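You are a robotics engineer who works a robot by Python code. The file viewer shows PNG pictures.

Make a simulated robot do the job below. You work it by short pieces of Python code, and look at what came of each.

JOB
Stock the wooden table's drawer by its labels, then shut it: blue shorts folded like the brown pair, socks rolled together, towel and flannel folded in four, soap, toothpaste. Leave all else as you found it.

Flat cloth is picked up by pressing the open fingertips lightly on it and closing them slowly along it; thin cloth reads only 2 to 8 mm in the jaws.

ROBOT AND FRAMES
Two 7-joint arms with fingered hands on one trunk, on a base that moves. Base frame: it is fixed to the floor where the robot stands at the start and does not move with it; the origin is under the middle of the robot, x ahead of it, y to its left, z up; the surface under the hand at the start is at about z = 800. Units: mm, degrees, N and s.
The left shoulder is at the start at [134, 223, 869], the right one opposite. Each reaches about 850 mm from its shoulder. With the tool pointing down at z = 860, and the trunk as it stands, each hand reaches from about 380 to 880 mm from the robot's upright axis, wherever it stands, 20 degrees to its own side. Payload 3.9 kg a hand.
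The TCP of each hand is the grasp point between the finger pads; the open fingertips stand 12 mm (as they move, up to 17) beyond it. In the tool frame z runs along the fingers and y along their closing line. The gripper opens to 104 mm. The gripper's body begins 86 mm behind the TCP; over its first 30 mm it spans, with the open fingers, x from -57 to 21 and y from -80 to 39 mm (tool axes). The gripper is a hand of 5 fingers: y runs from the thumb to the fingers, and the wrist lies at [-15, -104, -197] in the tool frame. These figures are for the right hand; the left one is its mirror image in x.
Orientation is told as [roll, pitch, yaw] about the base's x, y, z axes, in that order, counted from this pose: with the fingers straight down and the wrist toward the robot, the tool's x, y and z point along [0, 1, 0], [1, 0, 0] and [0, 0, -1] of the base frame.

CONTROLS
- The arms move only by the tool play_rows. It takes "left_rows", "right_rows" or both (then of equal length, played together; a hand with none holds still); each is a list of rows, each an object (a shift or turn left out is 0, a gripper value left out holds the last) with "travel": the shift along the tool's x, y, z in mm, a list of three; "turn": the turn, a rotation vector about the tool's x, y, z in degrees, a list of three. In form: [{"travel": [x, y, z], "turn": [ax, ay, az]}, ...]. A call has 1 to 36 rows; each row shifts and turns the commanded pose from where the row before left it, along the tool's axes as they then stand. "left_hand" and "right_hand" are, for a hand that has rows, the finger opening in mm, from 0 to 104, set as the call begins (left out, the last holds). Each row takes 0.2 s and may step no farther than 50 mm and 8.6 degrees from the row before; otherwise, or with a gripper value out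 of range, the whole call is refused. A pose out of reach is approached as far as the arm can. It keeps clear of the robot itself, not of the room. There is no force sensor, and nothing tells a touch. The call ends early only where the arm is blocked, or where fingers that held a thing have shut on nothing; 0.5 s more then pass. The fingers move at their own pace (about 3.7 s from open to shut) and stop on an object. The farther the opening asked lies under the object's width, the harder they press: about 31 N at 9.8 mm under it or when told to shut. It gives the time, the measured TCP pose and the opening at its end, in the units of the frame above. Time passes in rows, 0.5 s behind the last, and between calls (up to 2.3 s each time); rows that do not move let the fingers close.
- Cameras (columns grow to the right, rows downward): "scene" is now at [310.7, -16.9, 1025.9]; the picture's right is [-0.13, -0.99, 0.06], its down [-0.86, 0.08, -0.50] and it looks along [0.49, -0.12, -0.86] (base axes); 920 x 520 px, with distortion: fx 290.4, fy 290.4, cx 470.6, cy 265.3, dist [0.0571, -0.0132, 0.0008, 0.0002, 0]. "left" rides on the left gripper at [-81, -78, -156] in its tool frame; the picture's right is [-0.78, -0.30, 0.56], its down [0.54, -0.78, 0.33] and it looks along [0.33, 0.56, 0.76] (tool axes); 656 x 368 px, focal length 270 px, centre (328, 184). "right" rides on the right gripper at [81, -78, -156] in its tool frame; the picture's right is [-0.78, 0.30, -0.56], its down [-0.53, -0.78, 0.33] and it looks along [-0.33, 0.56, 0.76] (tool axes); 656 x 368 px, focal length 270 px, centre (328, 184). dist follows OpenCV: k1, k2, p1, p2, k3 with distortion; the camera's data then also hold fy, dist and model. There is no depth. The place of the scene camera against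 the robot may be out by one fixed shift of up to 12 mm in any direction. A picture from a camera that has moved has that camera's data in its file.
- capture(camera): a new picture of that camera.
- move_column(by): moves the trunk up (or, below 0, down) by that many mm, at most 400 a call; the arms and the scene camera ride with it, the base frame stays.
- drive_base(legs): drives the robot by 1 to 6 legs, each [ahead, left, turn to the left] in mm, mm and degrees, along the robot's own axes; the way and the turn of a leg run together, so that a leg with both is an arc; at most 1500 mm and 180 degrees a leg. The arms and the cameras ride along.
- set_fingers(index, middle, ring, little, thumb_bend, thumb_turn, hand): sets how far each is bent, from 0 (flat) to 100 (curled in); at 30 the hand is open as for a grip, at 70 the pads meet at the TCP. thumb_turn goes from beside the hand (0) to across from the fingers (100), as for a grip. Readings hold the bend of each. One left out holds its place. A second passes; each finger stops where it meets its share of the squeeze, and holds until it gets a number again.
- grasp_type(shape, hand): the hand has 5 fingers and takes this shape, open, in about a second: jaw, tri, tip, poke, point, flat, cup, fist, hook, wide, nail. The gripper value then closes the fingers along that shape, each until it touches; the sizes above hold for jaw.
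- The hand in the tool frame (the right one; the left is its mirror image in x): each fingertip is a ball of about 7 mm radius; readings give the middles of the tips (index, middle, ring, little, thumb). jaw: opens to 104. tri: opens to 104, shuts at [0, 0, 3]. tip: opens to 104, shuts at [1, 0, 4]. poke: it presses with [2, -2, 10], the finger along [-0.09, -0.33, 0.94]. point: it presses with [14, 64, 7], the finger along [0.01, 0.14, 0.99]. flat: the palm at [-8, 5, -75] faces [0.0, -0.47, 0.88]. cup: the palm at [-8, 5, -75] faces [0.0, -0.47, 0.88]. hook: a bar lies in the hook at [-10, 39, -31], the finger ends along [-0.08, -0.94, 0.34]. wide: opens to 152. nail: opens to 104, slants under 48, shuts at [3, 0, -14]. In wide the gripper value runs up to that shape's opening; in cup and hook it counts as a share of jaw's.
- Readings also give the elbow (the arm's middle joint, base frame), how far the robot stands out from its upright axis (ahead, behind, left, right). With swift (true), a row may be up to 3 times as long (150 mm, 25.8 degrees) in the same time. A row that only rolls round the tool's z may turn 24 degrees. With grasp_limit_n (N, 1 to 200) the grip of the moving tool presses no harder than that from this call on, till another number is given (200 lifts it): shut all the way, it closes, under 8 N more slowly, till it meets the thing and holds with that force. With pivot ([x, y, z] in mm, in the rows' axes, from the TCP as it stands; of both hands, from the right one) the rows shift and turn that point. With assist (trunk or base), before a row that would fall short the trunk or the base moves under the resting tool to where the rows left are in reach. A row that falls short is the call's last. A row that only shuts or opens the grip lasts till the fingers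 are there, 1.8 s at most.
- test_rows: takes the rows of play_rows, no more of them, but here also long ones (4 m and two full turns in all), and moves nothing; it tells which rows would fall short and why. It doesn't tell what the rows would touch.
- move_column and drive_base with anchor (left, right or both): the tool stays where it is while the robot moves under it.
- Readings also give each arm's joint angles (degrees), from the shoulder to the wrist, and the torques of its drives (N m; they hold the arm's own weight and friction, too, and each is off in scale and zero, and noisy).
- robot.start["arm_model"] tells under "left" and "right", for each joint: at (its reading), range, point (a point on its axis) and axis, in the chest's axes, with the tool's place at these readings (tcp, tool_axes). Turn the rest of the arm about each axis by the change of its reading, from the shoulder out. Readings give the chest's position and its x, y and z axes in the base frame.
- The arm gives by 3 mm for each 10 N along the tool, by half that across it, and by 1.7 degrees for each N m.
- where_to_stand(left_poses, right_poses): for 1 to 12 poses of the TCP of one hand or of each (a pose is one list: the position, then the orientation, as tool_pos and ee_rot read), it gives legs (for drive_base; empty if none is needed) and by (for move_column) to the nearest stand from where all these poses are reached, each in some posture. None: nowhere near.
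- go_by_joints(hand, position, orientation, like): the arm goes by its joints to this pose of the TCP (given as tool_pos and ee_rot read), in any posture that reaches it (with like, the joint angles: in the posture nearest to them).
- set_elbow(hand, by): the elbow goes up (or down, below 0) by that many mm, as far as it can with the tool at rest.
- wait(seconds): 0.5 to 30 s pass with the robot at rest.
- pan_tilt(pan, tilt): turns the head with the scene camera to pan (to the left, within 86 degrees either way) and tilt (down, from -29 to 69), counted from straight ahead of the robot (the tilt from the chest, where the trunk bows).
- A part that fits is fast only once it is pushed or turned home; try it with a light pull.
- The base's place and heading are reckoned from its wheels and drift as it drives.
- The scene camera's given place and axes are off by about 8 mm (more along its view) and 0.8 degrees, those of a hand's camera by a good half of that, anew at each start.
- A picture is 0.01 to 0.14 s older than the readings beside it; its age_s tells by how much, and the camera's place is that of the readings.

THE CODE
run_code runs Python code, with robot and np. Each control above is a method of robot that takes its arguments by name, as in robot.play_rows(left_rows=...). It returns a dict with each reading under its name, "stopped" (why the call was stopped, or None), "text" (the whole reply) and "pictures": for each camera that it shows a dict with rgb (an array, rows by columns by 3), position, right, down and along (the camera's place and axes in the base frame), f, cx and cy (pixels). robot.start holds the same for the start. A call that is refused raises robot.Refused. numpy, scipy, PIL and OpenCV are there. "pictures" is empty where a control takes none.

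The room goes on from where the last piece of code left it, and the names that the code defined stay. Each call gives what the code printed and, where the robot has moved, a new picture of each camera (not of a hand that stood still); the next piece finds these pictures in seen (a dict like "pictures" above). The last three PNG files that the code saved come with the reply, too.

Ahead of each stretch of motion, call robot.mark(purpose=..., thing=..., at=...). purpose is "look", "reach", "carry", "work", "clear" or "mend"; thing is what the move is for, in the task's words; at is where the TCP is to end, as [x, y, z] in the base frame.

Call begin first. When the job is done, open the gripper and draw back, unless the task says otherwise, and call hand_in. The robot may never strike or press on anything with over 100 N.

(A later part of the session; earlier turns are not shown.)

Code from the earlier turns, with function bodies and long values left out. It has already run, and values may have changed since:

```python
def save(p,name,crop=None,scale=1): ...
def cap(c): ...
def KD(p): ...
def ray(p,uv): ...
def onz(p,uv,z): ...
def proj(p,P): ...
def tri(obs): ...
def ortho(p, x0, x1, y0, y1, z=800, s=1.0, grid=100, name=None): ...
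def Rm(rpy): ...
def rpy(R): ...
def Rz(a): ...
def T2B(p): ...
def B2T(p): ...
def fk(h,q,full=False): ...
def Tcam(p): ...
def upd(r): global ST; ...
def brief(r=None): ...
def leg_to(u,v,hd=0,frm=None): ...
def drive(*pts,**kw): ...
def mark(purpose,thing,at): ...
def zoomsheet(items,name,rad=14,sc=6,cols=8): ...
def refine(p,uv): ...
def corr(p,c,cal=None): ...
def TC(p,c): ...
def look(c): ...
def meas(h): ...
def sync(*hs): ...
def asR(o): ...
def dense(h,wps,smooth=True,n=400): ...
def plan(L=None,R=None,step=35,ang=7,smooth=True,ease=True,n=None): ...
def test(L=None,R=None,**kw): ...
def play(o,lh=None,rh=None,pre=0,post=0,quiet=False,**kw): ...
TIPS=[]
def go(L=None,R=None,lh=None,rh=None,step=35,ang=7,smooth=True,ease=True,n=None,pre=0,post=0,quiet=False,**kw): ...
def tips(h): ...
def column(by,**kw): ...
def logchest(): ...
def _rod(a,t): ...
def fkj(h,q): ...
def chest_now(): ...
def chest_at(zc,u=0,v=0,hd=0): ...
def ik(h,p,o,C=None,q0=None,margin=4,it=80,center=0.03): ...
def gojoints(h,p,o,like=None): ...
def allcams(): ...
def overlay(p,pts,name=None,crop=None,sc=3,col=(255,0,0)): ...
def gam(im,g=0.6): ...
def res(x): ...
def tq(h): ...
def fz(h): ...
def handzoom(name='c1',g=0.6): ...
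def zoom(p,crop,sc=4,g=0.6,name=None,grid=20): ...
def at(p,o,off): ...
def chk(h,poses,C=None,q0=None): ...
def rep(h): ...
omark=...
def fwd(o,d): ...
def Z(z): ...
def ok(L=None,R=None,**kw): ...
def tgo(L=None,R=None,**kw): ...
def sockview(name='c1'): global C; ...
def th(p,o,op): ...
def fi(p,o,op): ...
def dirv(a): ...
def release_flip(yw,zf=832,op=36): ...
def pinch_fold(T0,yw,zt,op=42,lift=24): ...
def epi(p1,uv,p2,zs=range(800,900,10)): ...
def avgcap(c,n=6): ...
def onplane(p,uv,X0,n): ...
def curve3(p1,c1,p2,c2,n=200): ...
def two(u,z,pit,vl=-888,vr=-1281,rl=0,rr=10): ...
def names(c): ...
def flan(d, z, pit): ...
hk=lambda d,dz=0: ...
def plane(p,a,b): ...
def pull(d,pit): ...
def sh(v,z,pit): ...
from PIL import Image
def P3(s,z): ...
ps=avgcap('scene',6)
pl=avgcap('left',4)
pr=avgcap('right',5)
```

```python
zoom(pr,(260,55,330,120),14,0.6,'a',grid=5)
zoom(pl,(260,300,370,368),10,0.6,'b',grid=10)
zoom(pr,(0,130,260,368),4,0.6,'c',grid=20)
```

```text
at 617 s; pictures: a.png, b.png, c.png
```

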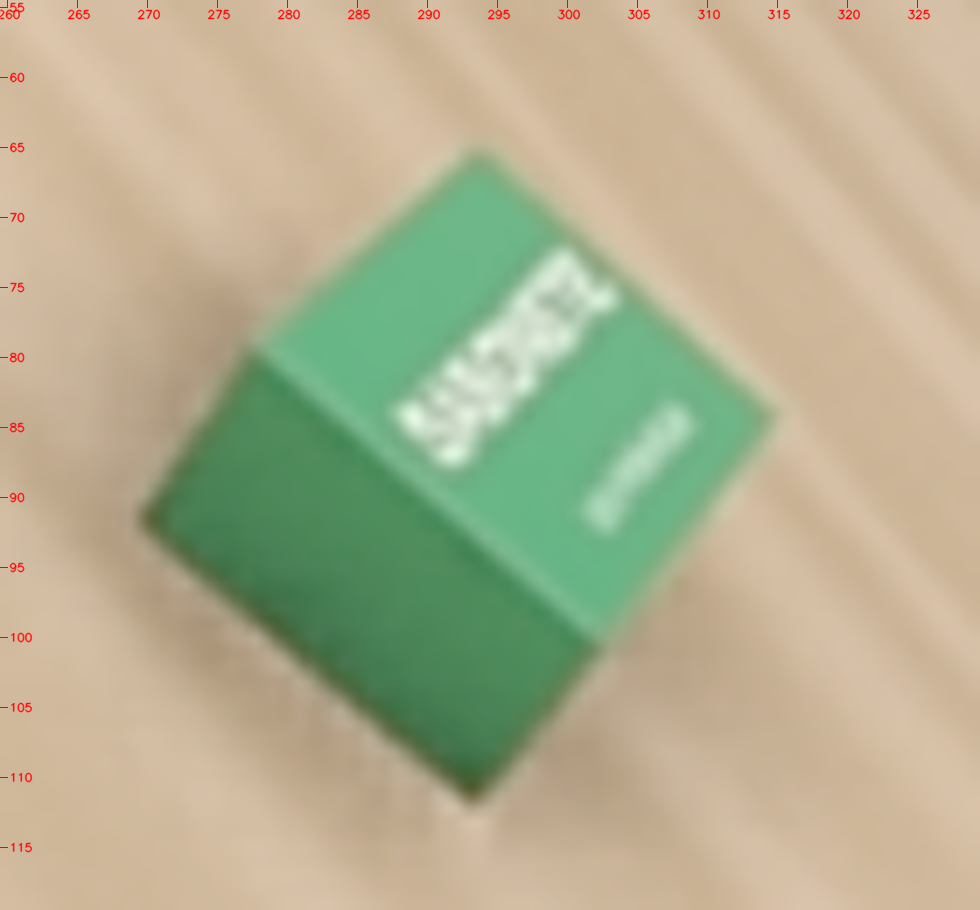

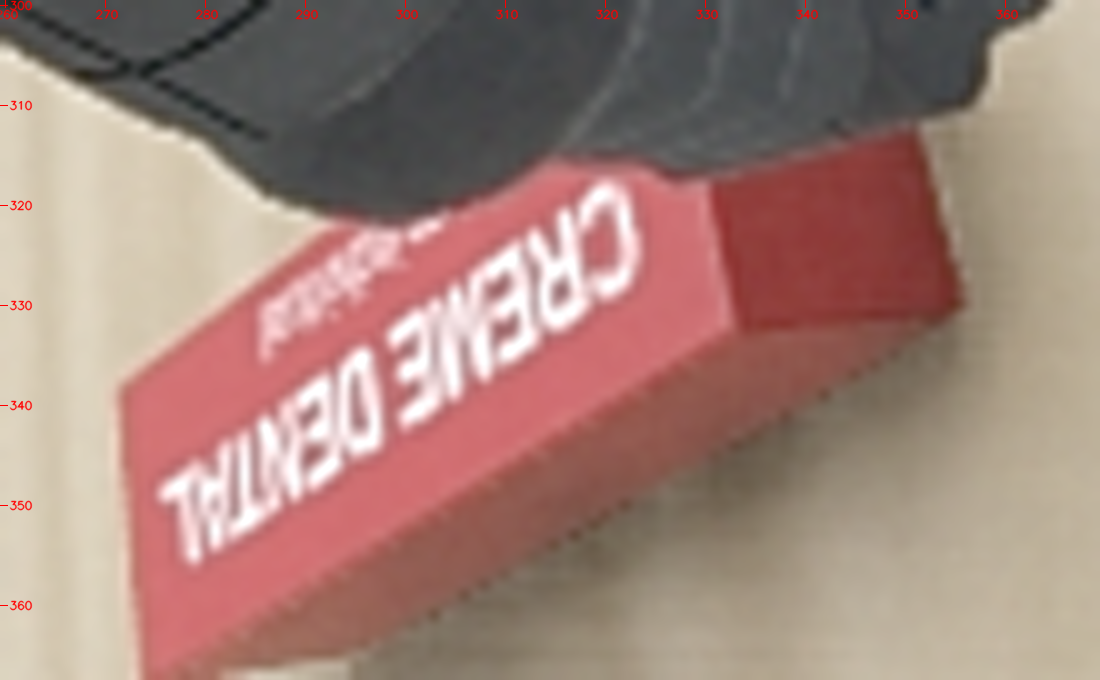

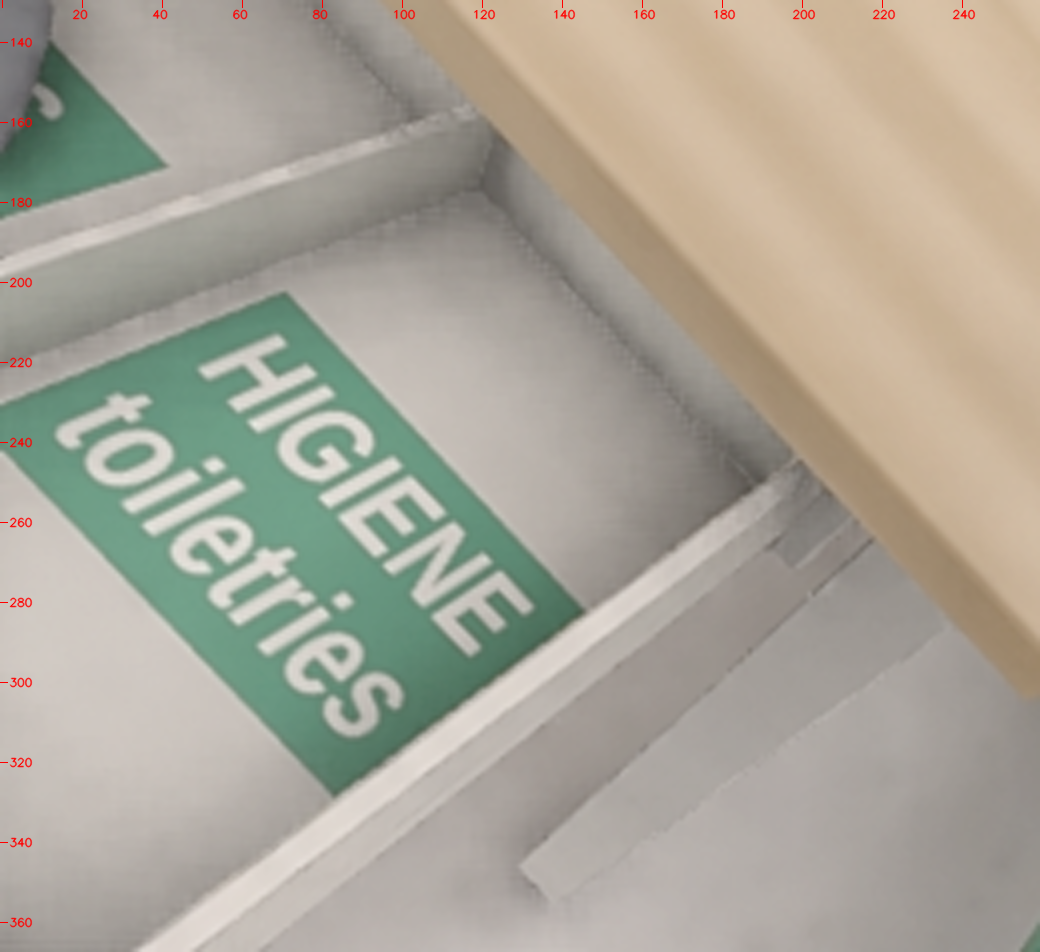

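```python
print('soap bottom',[onz(pr,uv,801).round(0) for uv in [(269.5,91.3),(293.2,112)]])
for z in (832,835): print('soap top',z,[onz(pr,uv,z).round(0) for uv in [(277.7,79.3),(302.2,100.5),(315,84),(293.5,65)]])
print('paste bottom',[onz(pl,uv,801).round(0) for uv in [(356,330.5),(295,365)]])
for z in (835,838): print('paste top',z,[onz(pl,uv,z).round(0) for uv in [(332.5,332.5),(271,338.5),(273.5,368)]])
print('floor',[onz(pr,uv,653).round(0) for uv in [(120,177),(0,220),(190,250)]])
print('wall top',[onz(pr,uv,756).round(0) for uv in [(198,245),(83,329),(35,366)]])
print('div top',[onz(pr,uv,700).round(0) for uv in [(118,158),(0,197)]])
print('table edge',[onz(pr,uv,801).round(0) for uv in [(104,130),(260,289)]],[onz(pr,uv,776).round(0) for uv in [(94,130),(256,304)]])
print(onz(ps,(495,228),700),onz(ps,(417,260),700))
C=chest_at(974,-346,-1098.5,7)
chk('right',[((527,-1328,819),[0,-8,15]),((527,-1328,870),[0,-8,15]),((130,-1315,672),[0,-8,-2])],C)
chk('left',[((385,-935,822),[22,-5,-90]),((150,-1390,800),[22,-5,-92]),((150,-1390,675),[22,-5,-92])],C)
```

```text
soap bottom [array([  480., -1315.,   801.]), array([  491., -1369.,   801.])]
soap top 832 [array([  477., -1317.,   832.]), array([  489., -1369.,   832.]), array([  573., -1349.,   832.]), array([  559., -1297.,   832.])]
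soap top 835 [array([  472., -1319.,   835.]), array([  484., -1370.,   835.]), array([  567., -1350.,   835.]), array([  553., -1299.,   835.])]
paste bottom [array([ 318., -920.,  801.]), array([ 458., -915.,  801.])]
paste top 835 [array([ 314., -920.,  835.]), array([ 453., -950.,  835.]), array([ 453., -916.,  835.])]
paste top 838 [array([ 310., -919.,  838.]), array([ 447., -949.,  838.]), array([ 446., -915.,  838.])]
floor [array([  258., -1285.,   653.]), array([  135., -1275.,   653.]), array([  253., -1432.,   653.])]
wall top [array([  216., -1442.,   756.]), array([  102., -1436.,   756.]), array([   71., -1435.,   756.])]
div top [array([  252., -1280.,   700.]), array([  139., -1275.,   700.])]
table edge [array([  210., -1299.,   801.]), array([  207., -1523.,   801.])] [array([  216., -1280.,   776.]), array([  205., -1535.,   776.])]
[   46.3 -1429.4   700. ] [   58.9 -1274.2   700. ]
   r [  527 -1328   819] [0, -8, 15] err 3.6 [109.  16. -66.   7.  82. -51. -22.] elb [   98. -1343.   981.] wr [  399. -1375.   998.]
   r [  527 -1328   870] [0, -8, 15] err 6.8 [113.  16. -60.   7.  74. -55. -21.] elb [   96. -1342.  1006.] wr [  395. -1374.  1047.]
   r [  130 -1315   672] [0, -8, -2] err 248.4 [ 93.  16. -60.   6.  72. -99. -10.] elb [   92. -1345.   896.] wr [  385. -1386.   831.]
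   l [ 385 -935  822] [22, -5, -90] err 0.0 [103.  14. -63.  37. 104. -73. -85.] elb [  31. -765.  947.] wr [ 325. -814. 1001.]
   l [  150 -1390   800] [22, -5, -92] err 12.2 [108. -19. -90.  71.  75. -43.  -9.] elb [  34. -952.  970.] wr [   92. -1250.   972.]
   l [  150 -1390   675] [22, -5, -92] err 13.5 [ 87. -19. -90.  67.  57. -40. -13.] elb [  16. -955.  859.] wr [   91. -1248.   847.]
at 617 s; pictures: none, as the robot has not moved
```

```python
C=chest_at(974,-346,-1098.5,10)
chk('right',[((522,-1330,817),[0,-8,13.6]),((520,-1330,862),[0,-10,13.6])],C)
chk('left',[((380,-935,820),[25,-5,-88]),((375,-935,875),[25,-5,-88])],C)
for (u,v,hd) in [(-346,-1098.5,-1.5),(-360,-1160,-1.5)]:
    C=chest_at(974,u,v,hd); print(u,v,hd)
    chk('right',[((200,-1320,880),[0,-8,3]),((125,-1312,780),[0,-8,-2]),((135,-1312,670),[0,-8,-2])],C)
    chk('left',[((200,-1100,900),[25,-5,-90]),((130,-1388,850),[25,-5,-92]),((150,-1388,672),[25,-5,-92])],C)
print([ (round(t[2]),t[3][[0,1,2,4]].round(0).tolist()) for t in TIPS if t[1]=='wide'][-12:])
```

```text
r [  522 -1330   817] [0, -8, 13.6] err 0.0 [105.  30. -70.  28.  78. -53.  -8.] elb [   98. -1394.   962.] wr [  398. -1375.   998.]
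   r [  520 -1330   862] [0, -10, 13.6] err 0.0 [107.  31. -64.  32.  72. -57.  -6.] elb [   95. -1402.   973.] wr [  390. -1377.  1038.]
   l [ 380 -935  820] [25, -5, -88] err 0.0 [102.  13. -65.  42. 103. -68. -83.] elb [  15. -753.  941.] wr [ 306. -817.  995.]
   l [ 375 -935  875] [25, -5, -88] err 0.0 [104.  11. -55.  42.  95. -75. -79.] elb [  18. -761.  957.] wr [ 301. -817. 1050.]
-346 -1098.5 -1.5
   r [  200 -1320   880] [0, -8, 3] err 0.0 [113.  58. -78. 121.  64. -80.  59.] elb [  -79. -1596.   989.] wr [   70. -1342.  1061.]
   r [  125 -1312   780] [0, -8, -2] err 0.6 [ 99.  63. -81. 140.  45. -84.  78.] elb [ -101. -1609.   943.] wr [   -5. -1322.   961.]
   r [  135 -1312   670] [0, -8, -2] err 0.0 [ 76.  60. -81. 134.  22. -76.  80.] elb [ -112. -1602.   873.] wr [    4. -1322.   851.]
   l [  200 -1100   900] [25, -5, -90] err 0.0 [118.  37. -83. 107.  93. -53. -22.] elb [  25. -702. 1016.] wr [ 130. -980. 1075.]
   l [  130 -1388   850] [25, -5, -92] err 0.0 [111. -11. -83.  82.  67. -55.   2.] elb [  67. -965.  989.] wr [   64. -1265.  1025.]
   l [  150 -1388   672] [25, -5, -92] err 0.0 [ 86. -11. -87.  75.  46. -47.  -5.] elb [  47. -965.  848.] wr [   84. -1265.   847.]
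-360 -1160 -1.5
   r [  200 -1320   880] [0, -8, 3] err 0.0 [116.  47. -82. 118.  61. -82.  67.] elb [  -45. -1616.  1003.] wr [   70. -1342.  1061.]
   r [  125 -1312   780] [0, -8, -2] err 0.0 [105.  49. -88. 136.  44. -89.  88.] elb [  -48. -1622.   955.] wr [   -6. -1322.   961.]
   r [  135 -1312   670] [0, -8, -2] err 0.0 [ 82.  47. -86. 130.  22. -84.  85.] elb [  -66. -1617.   863.] wr [    4. -1322.   851.]
   l [  200 -1100   900] [25, -5, -90] err 0.0 [115.  45. -80. 106.  99. -56. -33.] elb [ -15. -725. 1000.] wr [ 130. -980. 1075.]
   l [  130 -1388   850] [25, -5, -92] err 0.0 [110.   0. -82.  92.  68. -56.   1.] elb [  65. -965.  982.] wr [   64. -1265.  1025.]
   l [  150 -1388   672] [25, -5, -92] err 0.0 [ 85.   0. -86.  85.  48. -48.  -6.] elb [  43. -965.  843.] wr [   84. -1265.   847.]
[(128, [[6.0, 71.0, -5.0], [-11.0, 71.0, -3.0], [-29.0, 73.0, -7.0], [1.0, -71.0, -4.0]]), (128, [[6.0, 71.0, -5.0], [-11.0, 71.0, -3.0], [-29.0, 73.0, -7.0], [1.0, -71.0, -4.0]]), (16, [[5.0, 12.0, 4.0], [-12.0, 12.0, 4.0], [-27.0, 7.0, 1.0], [1.0, -23.0, 3.0]]), (16, [[6.0, 12.0, 4.0], [-12.0, 12.0, 4.0], [-27.0, 7.0, 1.0], [1.0, -23.0, 3.0]]), (16, [[6.0, 12.0, 4.0], [-12.0, 12.0, 4.0], [-27.0, 7.0, 1.0], [1.0, -23.0, 3.0]]), (16, [[6.0, 12.0, 4.0], [-12.0, 12.0, 4.0], [-27.0, 7.0, 1.0], [-1.0, -22.0, 3.0]]), (81, [[6.0, 49.0, 4.0], [-11.0, 48.0, 4.0], [-28.0, 51.0, 0.0], [-0.0, -49.0, 2.0]]), (86, [[6.0, 49.0, 4.0], [-11.0, 48.0, 4.0], [-28.0, 51.0, 0.0], [-0.0, -50.0, 3.0]]), (86, [[6.0, 49.0, 4.0], [-11.0, 48.0, 4.0], [-28.0, 51.0, 0.0], [-0.0, -50.0, 3.0]])]
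at 617 s; pictures: none, as the robot has not moved
```

```python
mark('reach','soap and toothpaste',(520,-1332,865))
drive((-346.2,-1098.5,10)); sync('left','right'); brief()
oS=[0,-8,13.6]; oP=[23,-4,-88]
r=tgo(L=[((290,-910,895),oP),((380,-935,868),oP)],R=[((410,-1360,900),[0,-12,20]),((517,-1334,865),[0,-9,13.6])],lh=62,rh=112,step=35)
pl=avgcap('left',5); pr=avgcap('right',5); ps=avgcap('scene',5)
save(omark(pr,(430,630,-1430,-1230),[t for t in tips('right')],z=831,s=4),'r')
save(omark(pl,(290,490,-1035,-835),[t for t in tips('left')],z=833,s=4),'l')
print(tips('left'),tips('right'))
```

```text
t=618.2 stopped=None base(T)=[ -343.4 -1097.1] hd=10.0 chest=[ -288.5 -1088.2   974.6] trunk=[-102.0, 290.0] out=[620.0, 450.0, 560.0, 610.0]
 left p=[ 161.7 -856.7  903.9] o=[ 20.   -6.  -78.6] open=61.1 elbow=[-169.3 -576.3 1069. ] q=[ 141.   55. -112.  106.  128.  -48.  -54.]
 right p=[  269.2 -1396.6   929.8] o=[  0.1 -14.1  31.1] open=86.1 elbow=[ -103.1 -1609.3   979. ] q=[118.  83. -77. 102.  97. -62.  -1.]
left err [-0.1  0.4  0.2]
right err [0.2 0.3 0.7]
t=620.7 stopped=None base(T)=[ -343.4 -1097.1] hd=10.0 chest=[ -286.5 -1087.8   974.4] trunk=[-102.0, 290.0] out=[880.0, 440.0, 340.0, 460.0]
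 left p=[ 379.9 -934.6  868.2] o=[ 23.   -4.1 -88.1] open=61.1 elbow=[  12.4 -755.4 1023. ] q=[118.  12. -99.  39. 138. -64. -87.]
 right p=[  517.2 -1333.7   865.7] o=[ 0.1 -8.8 13.7] open=112.6 elbow=[   90.8 -1417.8   993. ] q=[112.  34. -80.  36.  84. -55.  -3.]
[[ 377.4 -973.   864.4]
 [ 393.4 -970.1  872.3]
 [ 406.8 -972.   882. ]
 [ 416.  -972.6  898.8]
 [ 379.2 -895.2  862.8]] [[  574.2 -1313.5   876. ]
 [  580.6 -1329.3   873.2]
 [  585.3 -1345.9   877.9]
 [  581.7 -1361.9   897.1]
 [  455.5 -1348.7   857.1]]
at 621 s; pictures: scene, right, left, r.png, l.png
```

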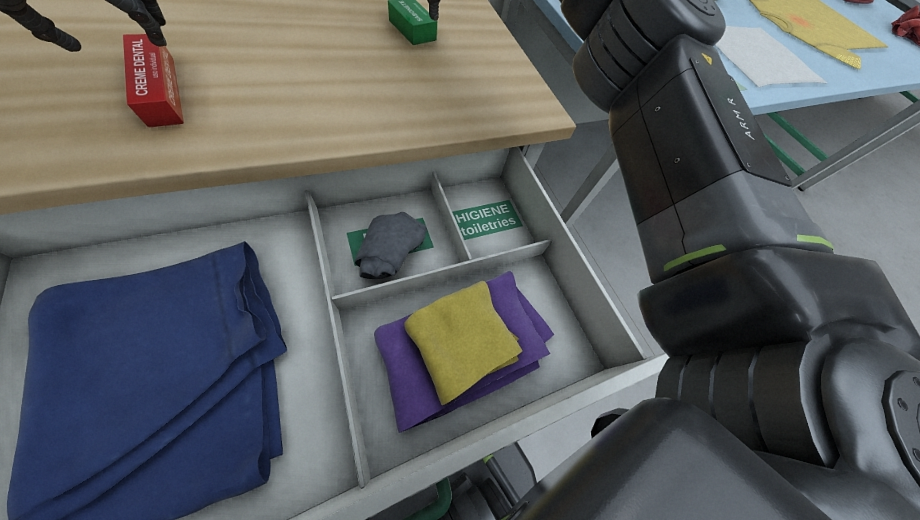

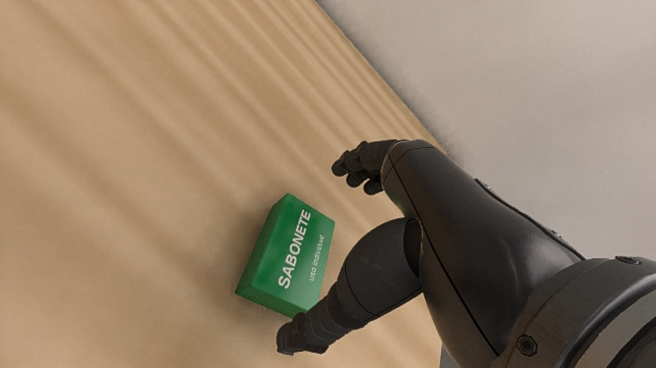

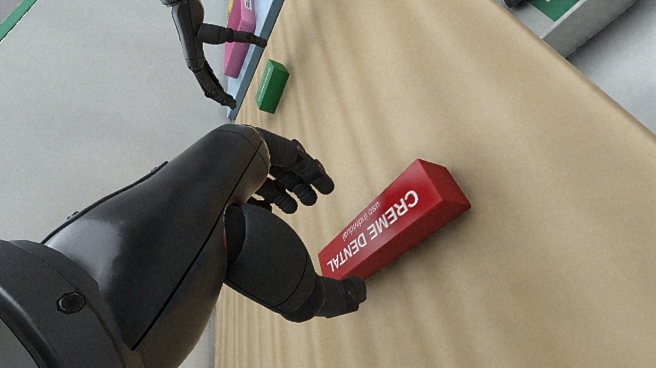

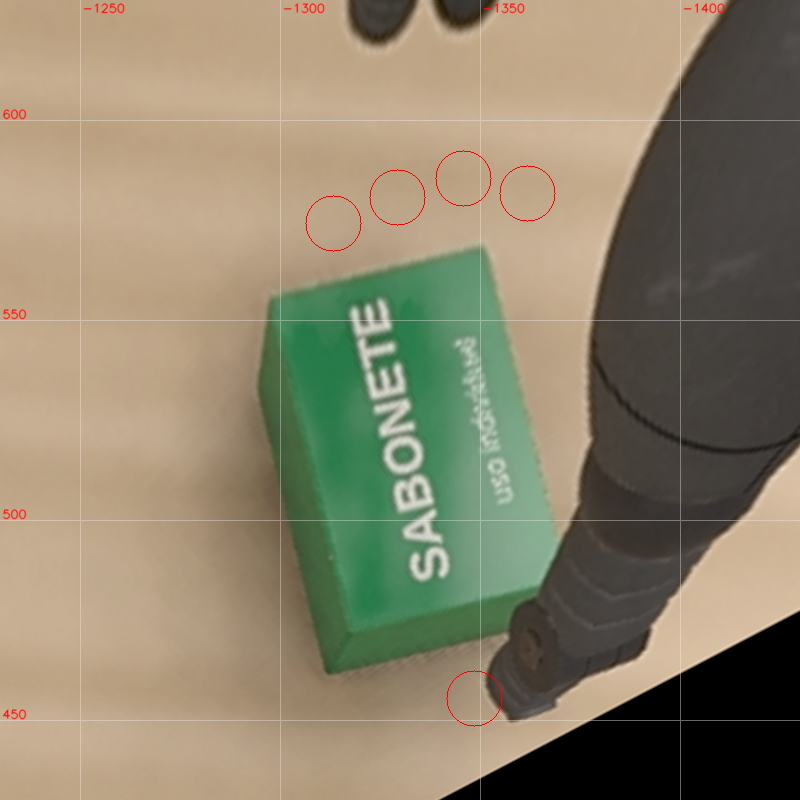

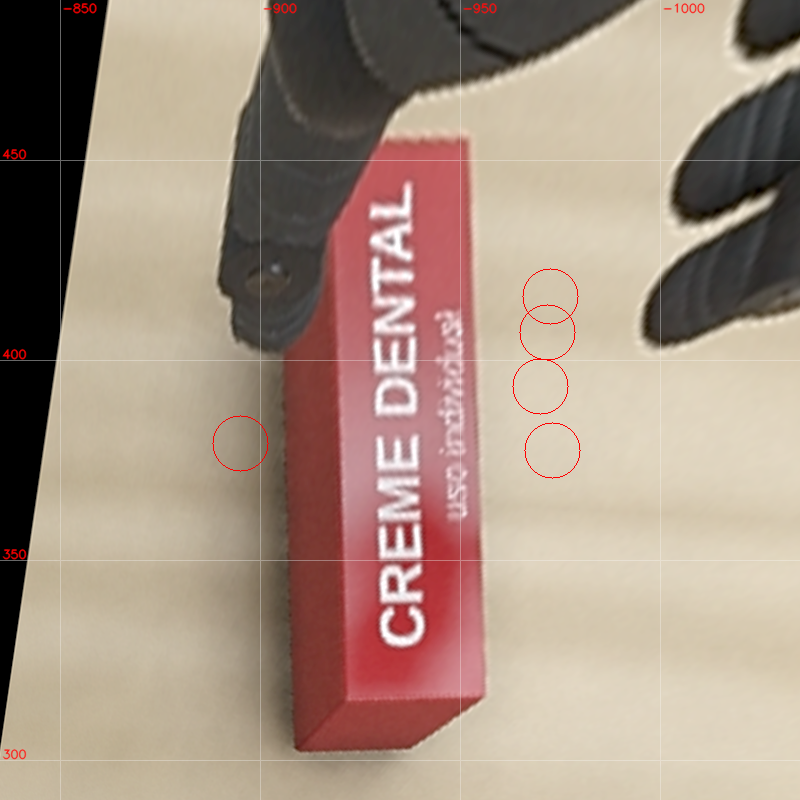

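```python
mark('reach','soap and toothpaste',(520,-1332,819))
oS=[0,-6.5,13.5]; oP=[23,-4,-88.4]
r=tgo(L=[((382,-937,840),oP),((382,-937,819),oP)],R=[((519.5,-1332,842),oS),((520,-1332,819.5),oS)],step=16,quiet=True)
r=tgo(L=[((382,-937,818.9),oP)],R=[((520,-1332,819.4),oS)],lh=0,rh=0,n=1,ease=False,post=7,grasp_limit_n=6)
rep('left');rep('right'); print(r['text'][:600])
```

```text
left err [-0.3 -0.4  0.5]
right err [ 0.5 -0.4 -0.4]
t=626.1 stopped=None base(T)=[ -343.4 -1097.1] hd=10.0 chest=[ -286.2 -1087.8   974.3] trunk=[-102.0, 290.0] out=[880.0, 440.0, 340.0, 450.0]
 left p=[ 381.7 -937.4  819.4] o=[ 22.9  -4.  -88.5] open=29.1 elbow=[  16.3 -752.3  996. ] q=[113.  13. -97.  40. 135. -60. -89.]
 right p=[  520.5 -1332.4   819. ] o=[ 0.  -6.3 13.7] open=80.3 elbow=[   97.5 -1403.    974. ] q=[108.  32. -79.  31.  84. -54.  -6.]
left cmd [ 382.  -937.   818.9] err [-0.3 -0.4  0.5] open 29.1 tq [21.2 -1.2  3.5 -0.2]
[[ 378.8 -959.   814.6]
 [ 393.5 -958.9  821.5]
 [ 406.7 -958.8  830.9]
 [ 382.2 -911.3  814.3]]
right cmd [  520.  -1332.    819.4] err [ 0.5 -0.4 -0.4] open 80.3 tq [26.4 -0.6  4.2  1.3]
[[  563.9 -1315.5   819.8]
 [  568.8 -1331.6   820.1]
 [  573.5 -1348.9   824.6]
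 [  473.8 -1343.5   810.8]]
t: 626.1
left_tool_pos: [592.8, -820.3, 819.4]
left_ee_rot: [22.9, -4.0, -74.8]
left_opening: 29.1
left_shape: jaw
left_bend: [59.0, 59.0, 59.0, 64.0, 57.0, 100.0]
left_fingertips: [[-5.6, 21.2, 4.5], [10.6, 21.9, 3.9], [26.4, 22.8, 0.4], [41.4, 17.0, -11.9], [-0.1, -26.3, 3.5]]
left_joint angles: [113.2, 12.8, -97.4, 40.0, 135.3, -60.4, -88.6]
left_joint torques: [21.23, -1.24, 3.54, -0.24, 0.37, 0.49, 0.03]
left_elbow: [194.0, -727.0, 996.0]
right_tool_pos: [821.3, -1171.2, 819.0]
right_ee_rot: [0.0, -6.3, 27.4]
right_opening: 80.3
right_shape: wide
right_bend: [39.0, 39.0, 39.0, 44.0, 39.0,
at 626 s; pictures: scene, right, left
```

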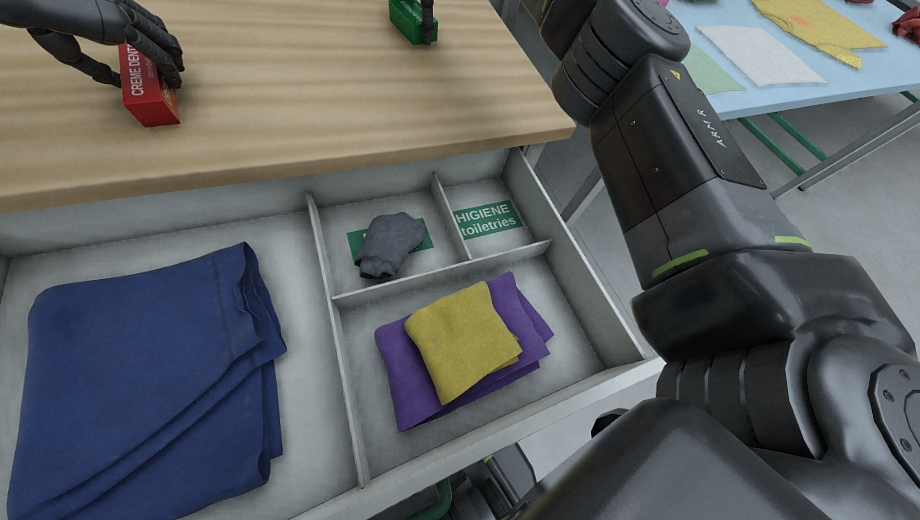

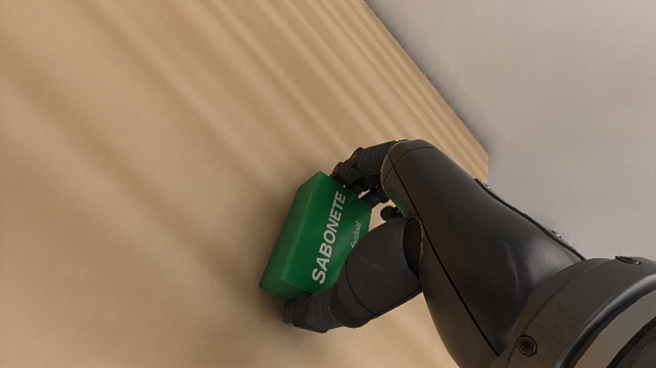

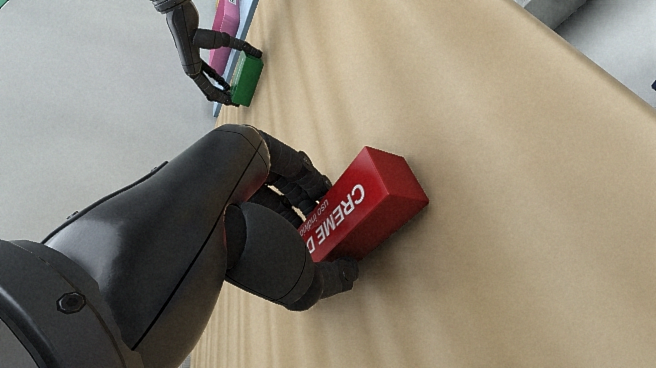

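```python
mark('carry','soap and toothpaste',(135,-1310,865))
r=tgo(L=[((380,-936,845),oP),((355,-930,880),oP),((290,-915,890),[23,-4,-82])],R=[((518,-1332,845),oS),((470,-1315,878),[0,-6.5,12.5]),((190,-1205,880),[0,-6.5,10])],step=[14,25,38],quiet=True); rep('left');rep('right')
drive((-366,-1102,-2)); sync('left','right')
pl=avgcap('left',4); pr=avgcap('right',5); ps=avgcap('scene',5)
save(omark(pr,(0,300,-1480,-1200),[t for t in tips('right')],z=700,s=3),'r')
save(omark(ps,(0,300,-1480,-1200),[t for t in tips('right')],z=700,s=3),'s')
```

```text
left cmd [ 290. -915.  890.] err [-1.  -0.5  0.3] open 29.4 tq [19.2 -2.6  6.3 -1.6]
[[ 288.6 -937.3  885.4]
 [ 303.6 -934.6  892.6]
 [ 317.6 -932.8  902.9]
 [ 286.7 -889.5  885.3]]
right cmd [  190. -1205.   880.] err [ 0.1 -0.6 -0.3] open 80.3 tq [14.4 -2.2  7.  -1.1]
[[  234.3 -1191.4   880.7]
 [  238.3 -1207.8   881. ]
 [  241.9 -1225.3   885.5]
 [  142.7 -1213.8   871.2]]
at 632 s; pictures: scene, right, left, r.png, s.png
```

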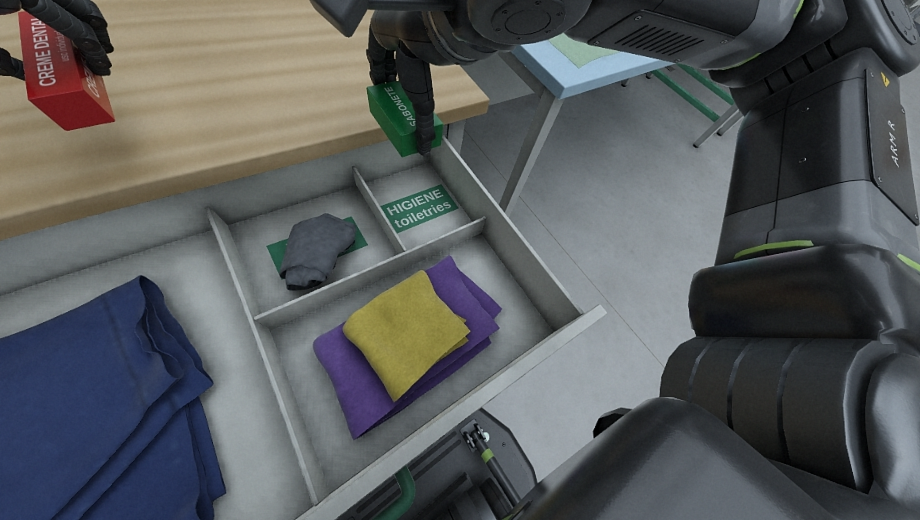

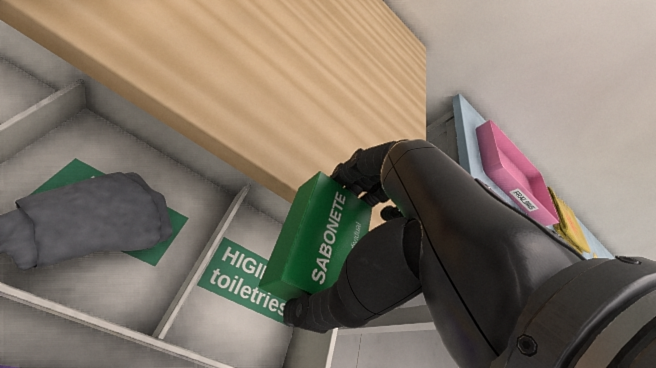

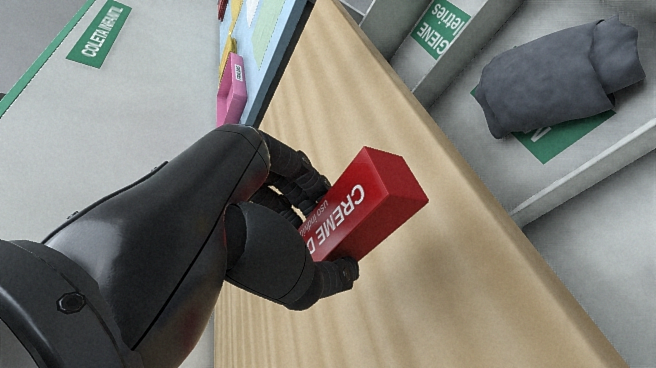

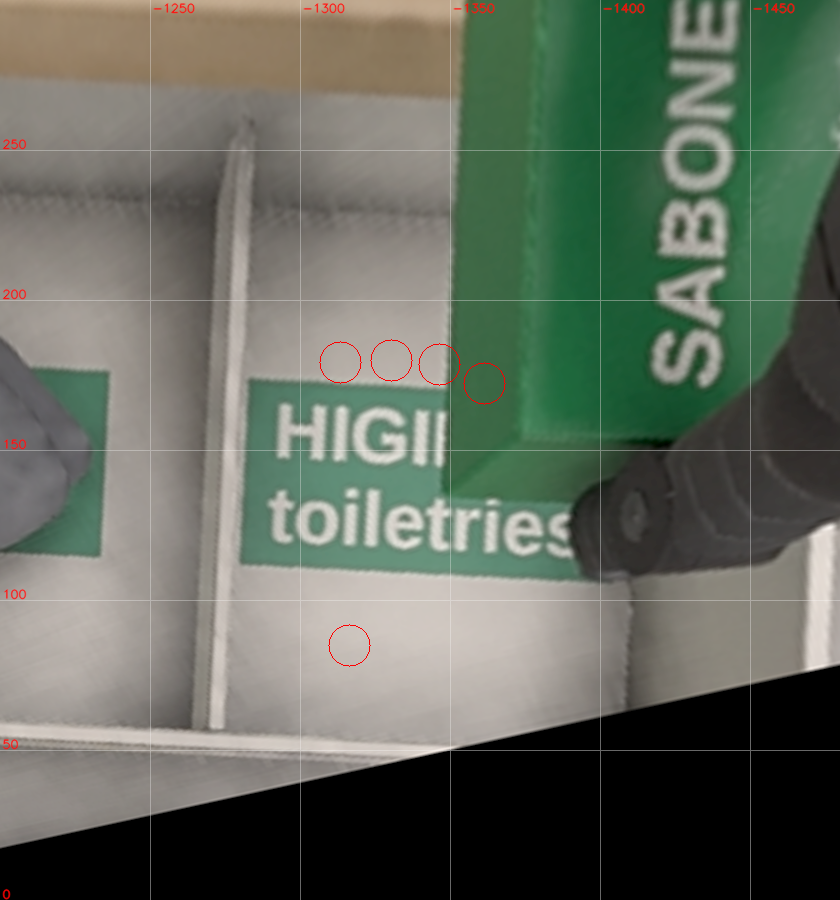

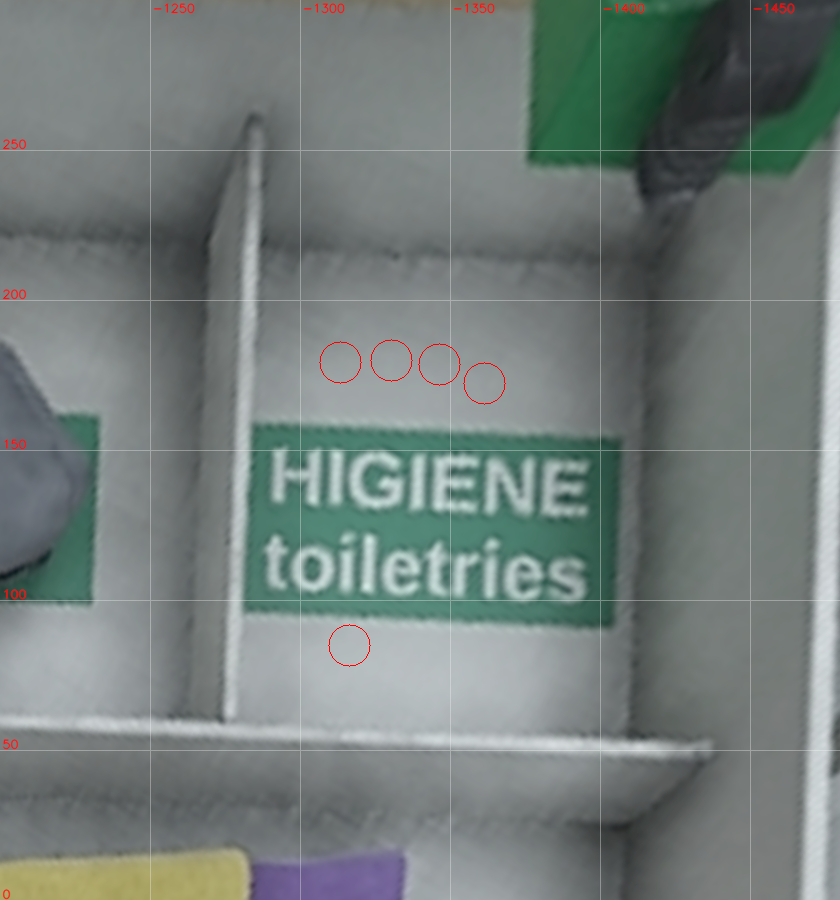

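```python
print([onz(pr,uv,801).round(0) for uv in [(25,0),(290,187)]],[onz(pr,uv,776).round(0) for uv in [(0,20),(285,200)]], meas('right')[0], rpy(meas('right')[1]))
mark('carry','soap',(137,-1309,672))
oS2=[0,-6.5,-2.5]
r=tgo(R=[((131,-1312,800),oS2),((135,-1309,715),oS2),((137,-1309,685),oS2),((137,-1309,672),oS2)],step=[32,30,18,8],post=1); rep('right')
```

```text
[array([  242., -1040.,   801.]), array([  217., -1308.,   801.])] [array([  230., -1027.,   776.]), array([  215., -1316.,   776.])] [  133.  -1318.3   880.1] [ 0.1 -6.7 -1.7]
right err [-0.4 -0.2  0.3]
t=634.0 stopped=None base(T)=[ -368.4 -1103. ] hd=-1.9 chest=[ -309.9 -1104.6   974.7] trunk=[-101.0, 290.0] out=[700.0, 440.0, 460.0, 550.0]
 left p=[  290.3 -1054.4   890.8] o=[ 22.8  -3.9 -94. ] open=28.5 elbow=[   5.8 -732.2 1065. ] q=[ 129.   32. -106.   78.  131.  -49.  -64.]
 right p=[  136.6 -1309.2   672.3] o=[ 0.  -6.5 -2.4] open=81.3 elbow=[  -94.4 -1595.    928. ] q=[  98.   56. -103.  129.   28.  -72.   88.]
right cmd [  137. -1309.   672.] err [-0.4 -0.2  0.3] open 81.3 tq [15.1  0.7  6.4  1.4]
[[  183.9 -1306.8   673.1]
 [  183.2 -1321.9   673.5]
 [  183.3 -1339.1   678.3]
 [   88.6 -1306.9   663.9]]
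at 634 s; pictures: scene, right
```

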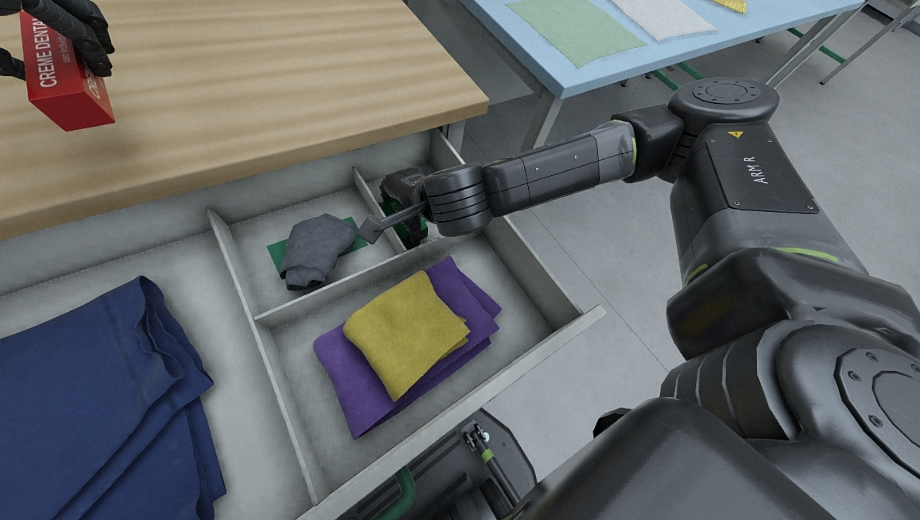

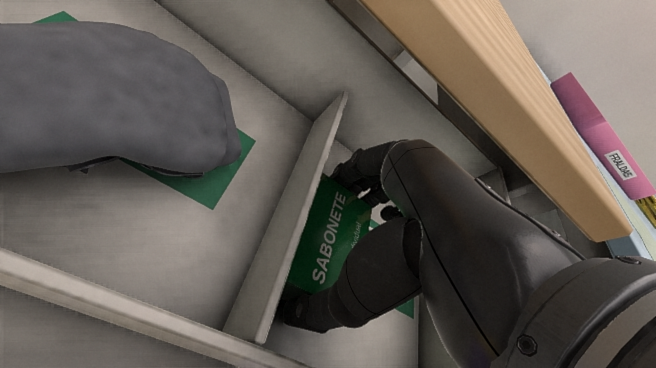

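```python
mark('clear','soap',(150,-1580,900))
r=tgo(R=[((137,-1309,671),oS2)],rh=99,n=1,ease=False,post=3,quiet=True); rep('right')
r=tgo(R=[((136,-1309,705),oS2),((130,-1311,760),oS2),((128,-1320,830),oS2)],step=[18,30,35],quiet=True)
mark('carry','toothpaste',(135,-1385,860))
oP2=[23,-4,-92.6]
r=tgo(L=[((250,-1120,893),oP2),((190,-1250,888),oP2),((140,-1382,865),oP2)],R=[((130,-1410,885),[0,-9,3]),((140,-1510,900),[0,-12,9]),((150,-1590,900),[0,-15,14])],rh=60,step=35); rep('left')
pl=avgcap('left',5); ps=avgcap('scene',5)
save(omark(pl,(0,300,-1480,-1200),[t for t in tips('left')],z=684,s=3),'l')
save(omark(ps,(0,300,-1480,-1200),[t for t in tips('left')],z=684,s=3),'s')
```

```text
right cmd [  137. -1309.   671.] err [-0.2  0.2 -0.2] open 97.0 tq [15.6  1.6  6.6  1.9]
[[  191.9 -1304.5   673.4]
 [  192.7 -1322.9   673.3]
 [  191.6 -1338.8   677.4]
 [   79.3 -1306.4   662.1]]
left err [-0.   0.  -0.7]
right err [ 0.2 -0.5  0.1]
t=640.9 stopped=None base(T)=[ -368.4 -1103. ] hd=-1.9 chest=[ -310.2 -1107.1   973.4] trunk=[-101.0, 290.0] out=[590.0, 450.0, 280.0, 610.0]
 left p=[  140.  -1382.    864.3] o=[ 23.2  -4.  -92.6] open=29.1 elbow=[  13.7 -969.8 1108. ] q=[ 136.  -10. -108.   77.  104.  -32.   -7.]
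 right p=[  150.2 -1590.5   900.1] o=[ -0.1 -14.8  14. ] open=59.8 elbow=[ -281.3 -1656.5   967. ] q=[120.  92. -83. 100.  99. -58.  -7.]
left cmd [  140. -1382.   865.] err [-0.   0.  -0.7] open 29.1 tq [16.4  3.4  5.1 -3.8]
[[  135.6 -1403.4   859.5]
 [  150.8 -1404.7   865.7]
 [  164.8 -1404.2   877.1]
 [  142.1 -1356.5   859.2]]
at 641 s; pictures: scene, right, left, l.png, s.png
```

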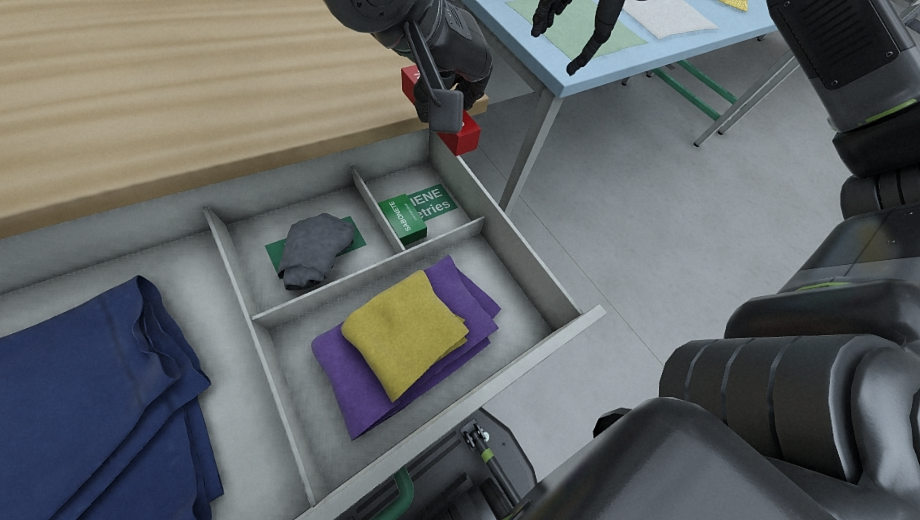

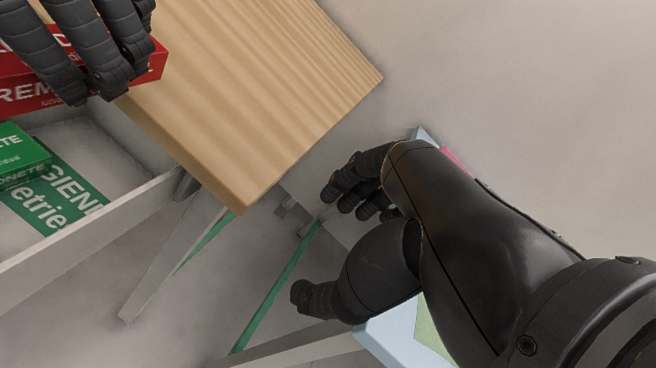

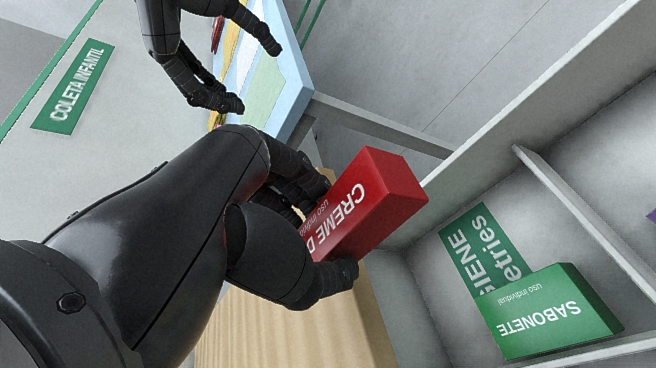

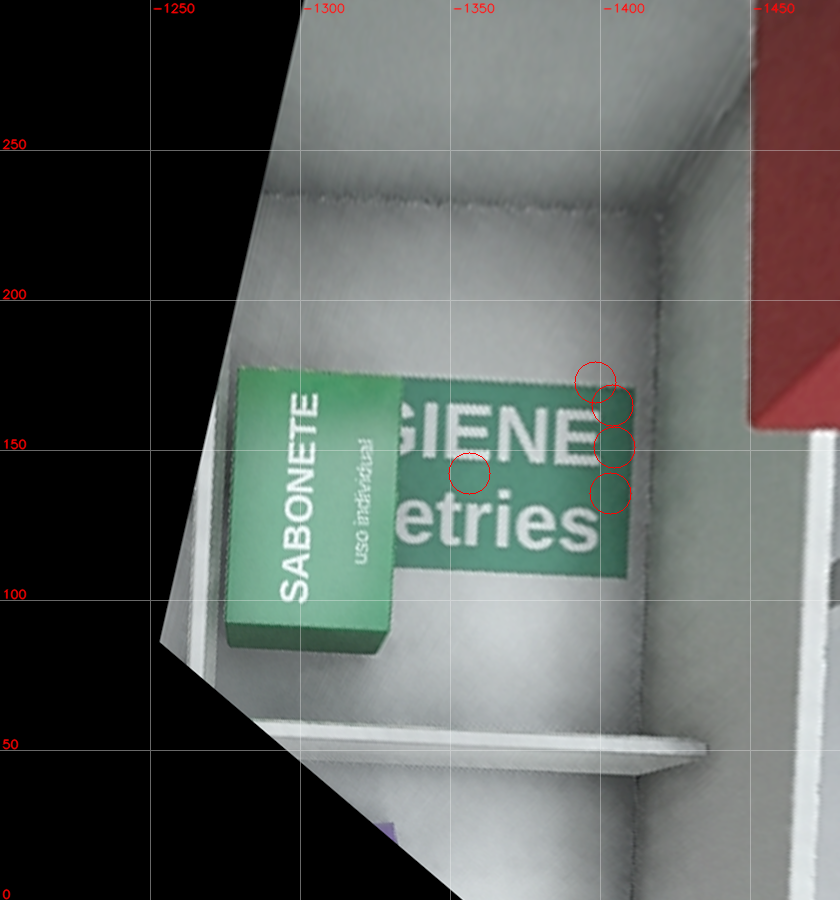

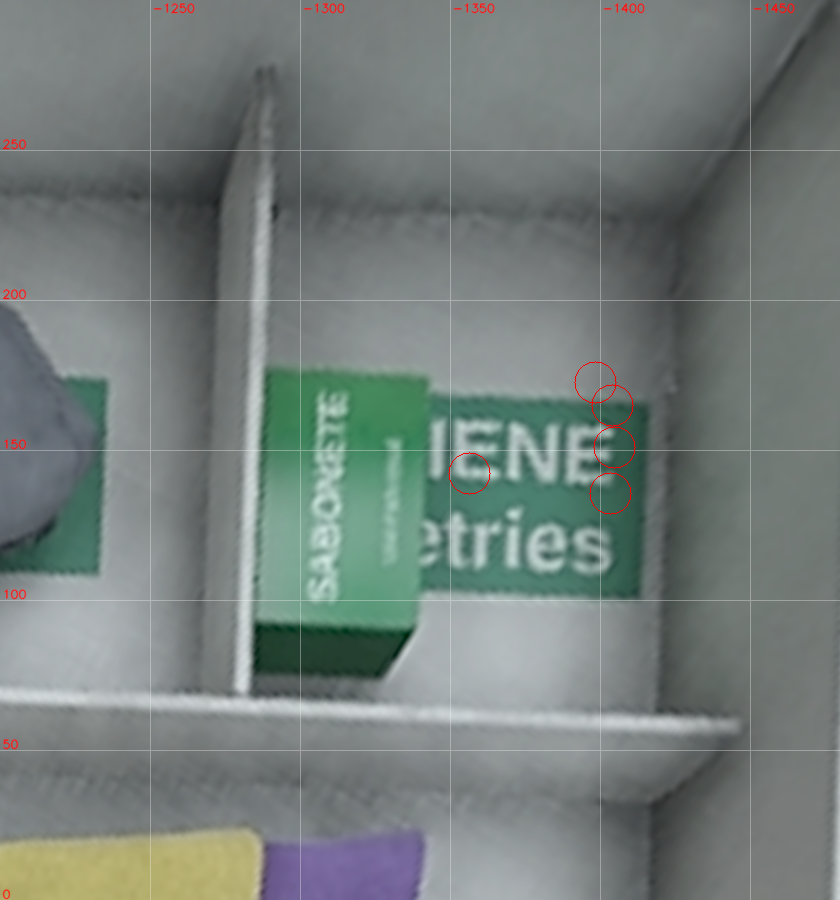

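```python
mark('carry','toothpaste',(146,-1385,672))
r=tgo(L=[((128,-1383,828),oP2),((128,-1384,762),oP2),((143,-1385,715),oP2),((146,-1385,686),oP2),((146,-1385,672),oP2)],step=[25,28,25,18,8],post=1); rep('left')
```

```text
left err [1.3 1.  0.4]
t=643.5 stopped=None base(T)=[ -368.4 -1102.9] hd=-1.9 chest=[ -311.1 -1106.3   974.4] trunk=[-101.0, 290.0] out=[590.0, 450.0, 280.0, 610.0]
 left p=[  147.3 -1384.    672.4] o=[ 23.3  -4.5 -92.5] open=29.1 elbow=[  43.  -963.6  895. ] q=[ 95.  -9. -96.  73.  58. -39.  -3.]
 right p=[  150.  -1590.2   900.3] o=[ -0.1 -14.8  14.1] open=59.8 elbow=[ -281.3 -1656.5   968. ] q=[120.  92. -84. 100.  99. -57.  -7.]
left cmd [  146. -1385.   672.] err [1.3 1.  0.4] open 29.1 tq [15.  -5.   5.2  2. ]
[[  143.  -1405.4   667.7]
 [  158.6 -1405.5   675.1]
 [  171.1 -1406.4   684.2]
 [  149.4 -1358.6   667.1]]
at 644 s; pictures: scene, left
```

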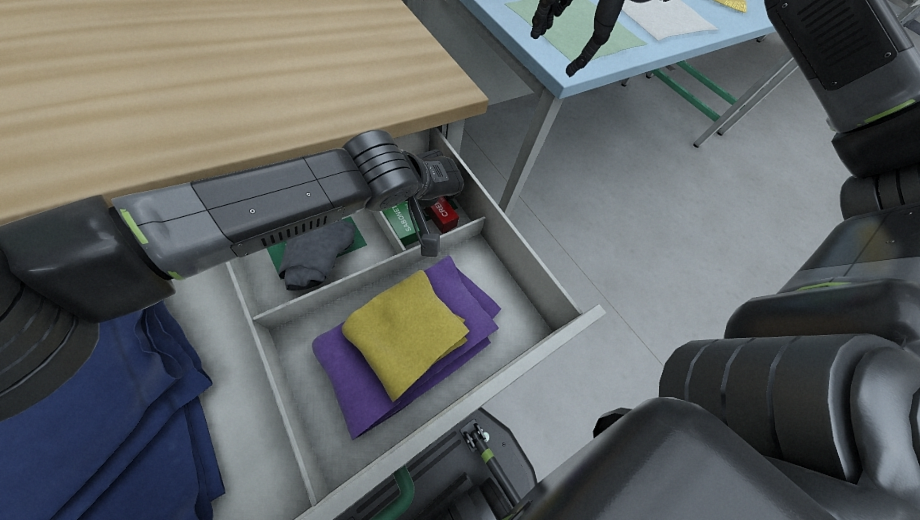

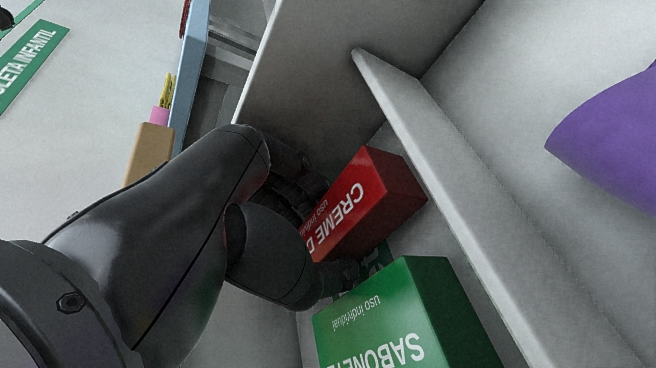

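```python
mark('clear','toothpaste',(200,-850,900))
r=tgo(L=[((146,-1383.5,671),oP2)],lh=44,n=1,ease=False,post=3,quiet=True); rep('left')
r=tgo(L=[((145,-1383,712),oP2),((138,-1379,775),oP2),((135,-1350,850),[21,-6,-90]),((160,-1150,900),[12,-12,-65]),((200,-880,910),[0,-20,-30])],step=[18,30,35,42,42]); rep('left')
ps=avgcap('scene',8); pr=avgcap('right',4)
Image.fromarray(gam(ps['rgb'],0.7)).resize((1840,1040)).save('s.png')
save(omark(ps,(-260,300,-1480,-640),[],z=675,s=2,grid=100),'o')
```

```text
left cmd [  146.  -1383.5   671. ] err [ 1.6  2.4 -1.8] open 38.7 tq [17.1 -6.5  6.7  2.4]
[[  142.5 -1410.3   665.6]
 [  158.  -1404.9   671.1]
 [  172.3 -1409.7   682.2]
 [  149.9 -1353.6   664.7]]
left err [ 0.   0.7 -0.9]
t=649.3 stopped=None base(T)=[ -368.4 -1103. ] hd=-1.9 chest=[ -310.9 -1104.6   973.4] trunk=[-101.0, 290.0] out=[620.0, 450.0, 600.0, 610.0]
 left p=[ 200.  -879.3  909.1] o=[ -0.2 -20.1 -29.9] open=44.2 elbow=[-142.1 -578.8  966. ] q=[105.  73. -69. 118.  79. -53.  23.]
 right p=[  150.  -1590.2   899.9] o=[ -0.1 -14.8  14. ] open=59.8 elbow=[ -281.3 -1656.5   967. ] q=[120.  92. -84. 100.  99. -57.  -8.]
left cmd [ 200. -880.  910.] err [ 0.   0.7 -0.9] open 44.2 tq [11.  -1.2  6.2  0.1]
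[[ 221.8 -898.6  915.6]
 [ 230.4 -884.2  915.5]
 [ 238.8 -869.8  919. ]
 [ 176.2 -866.5  896.4]]
at 649 s; pictures: scene, left, s.png, o.png
```

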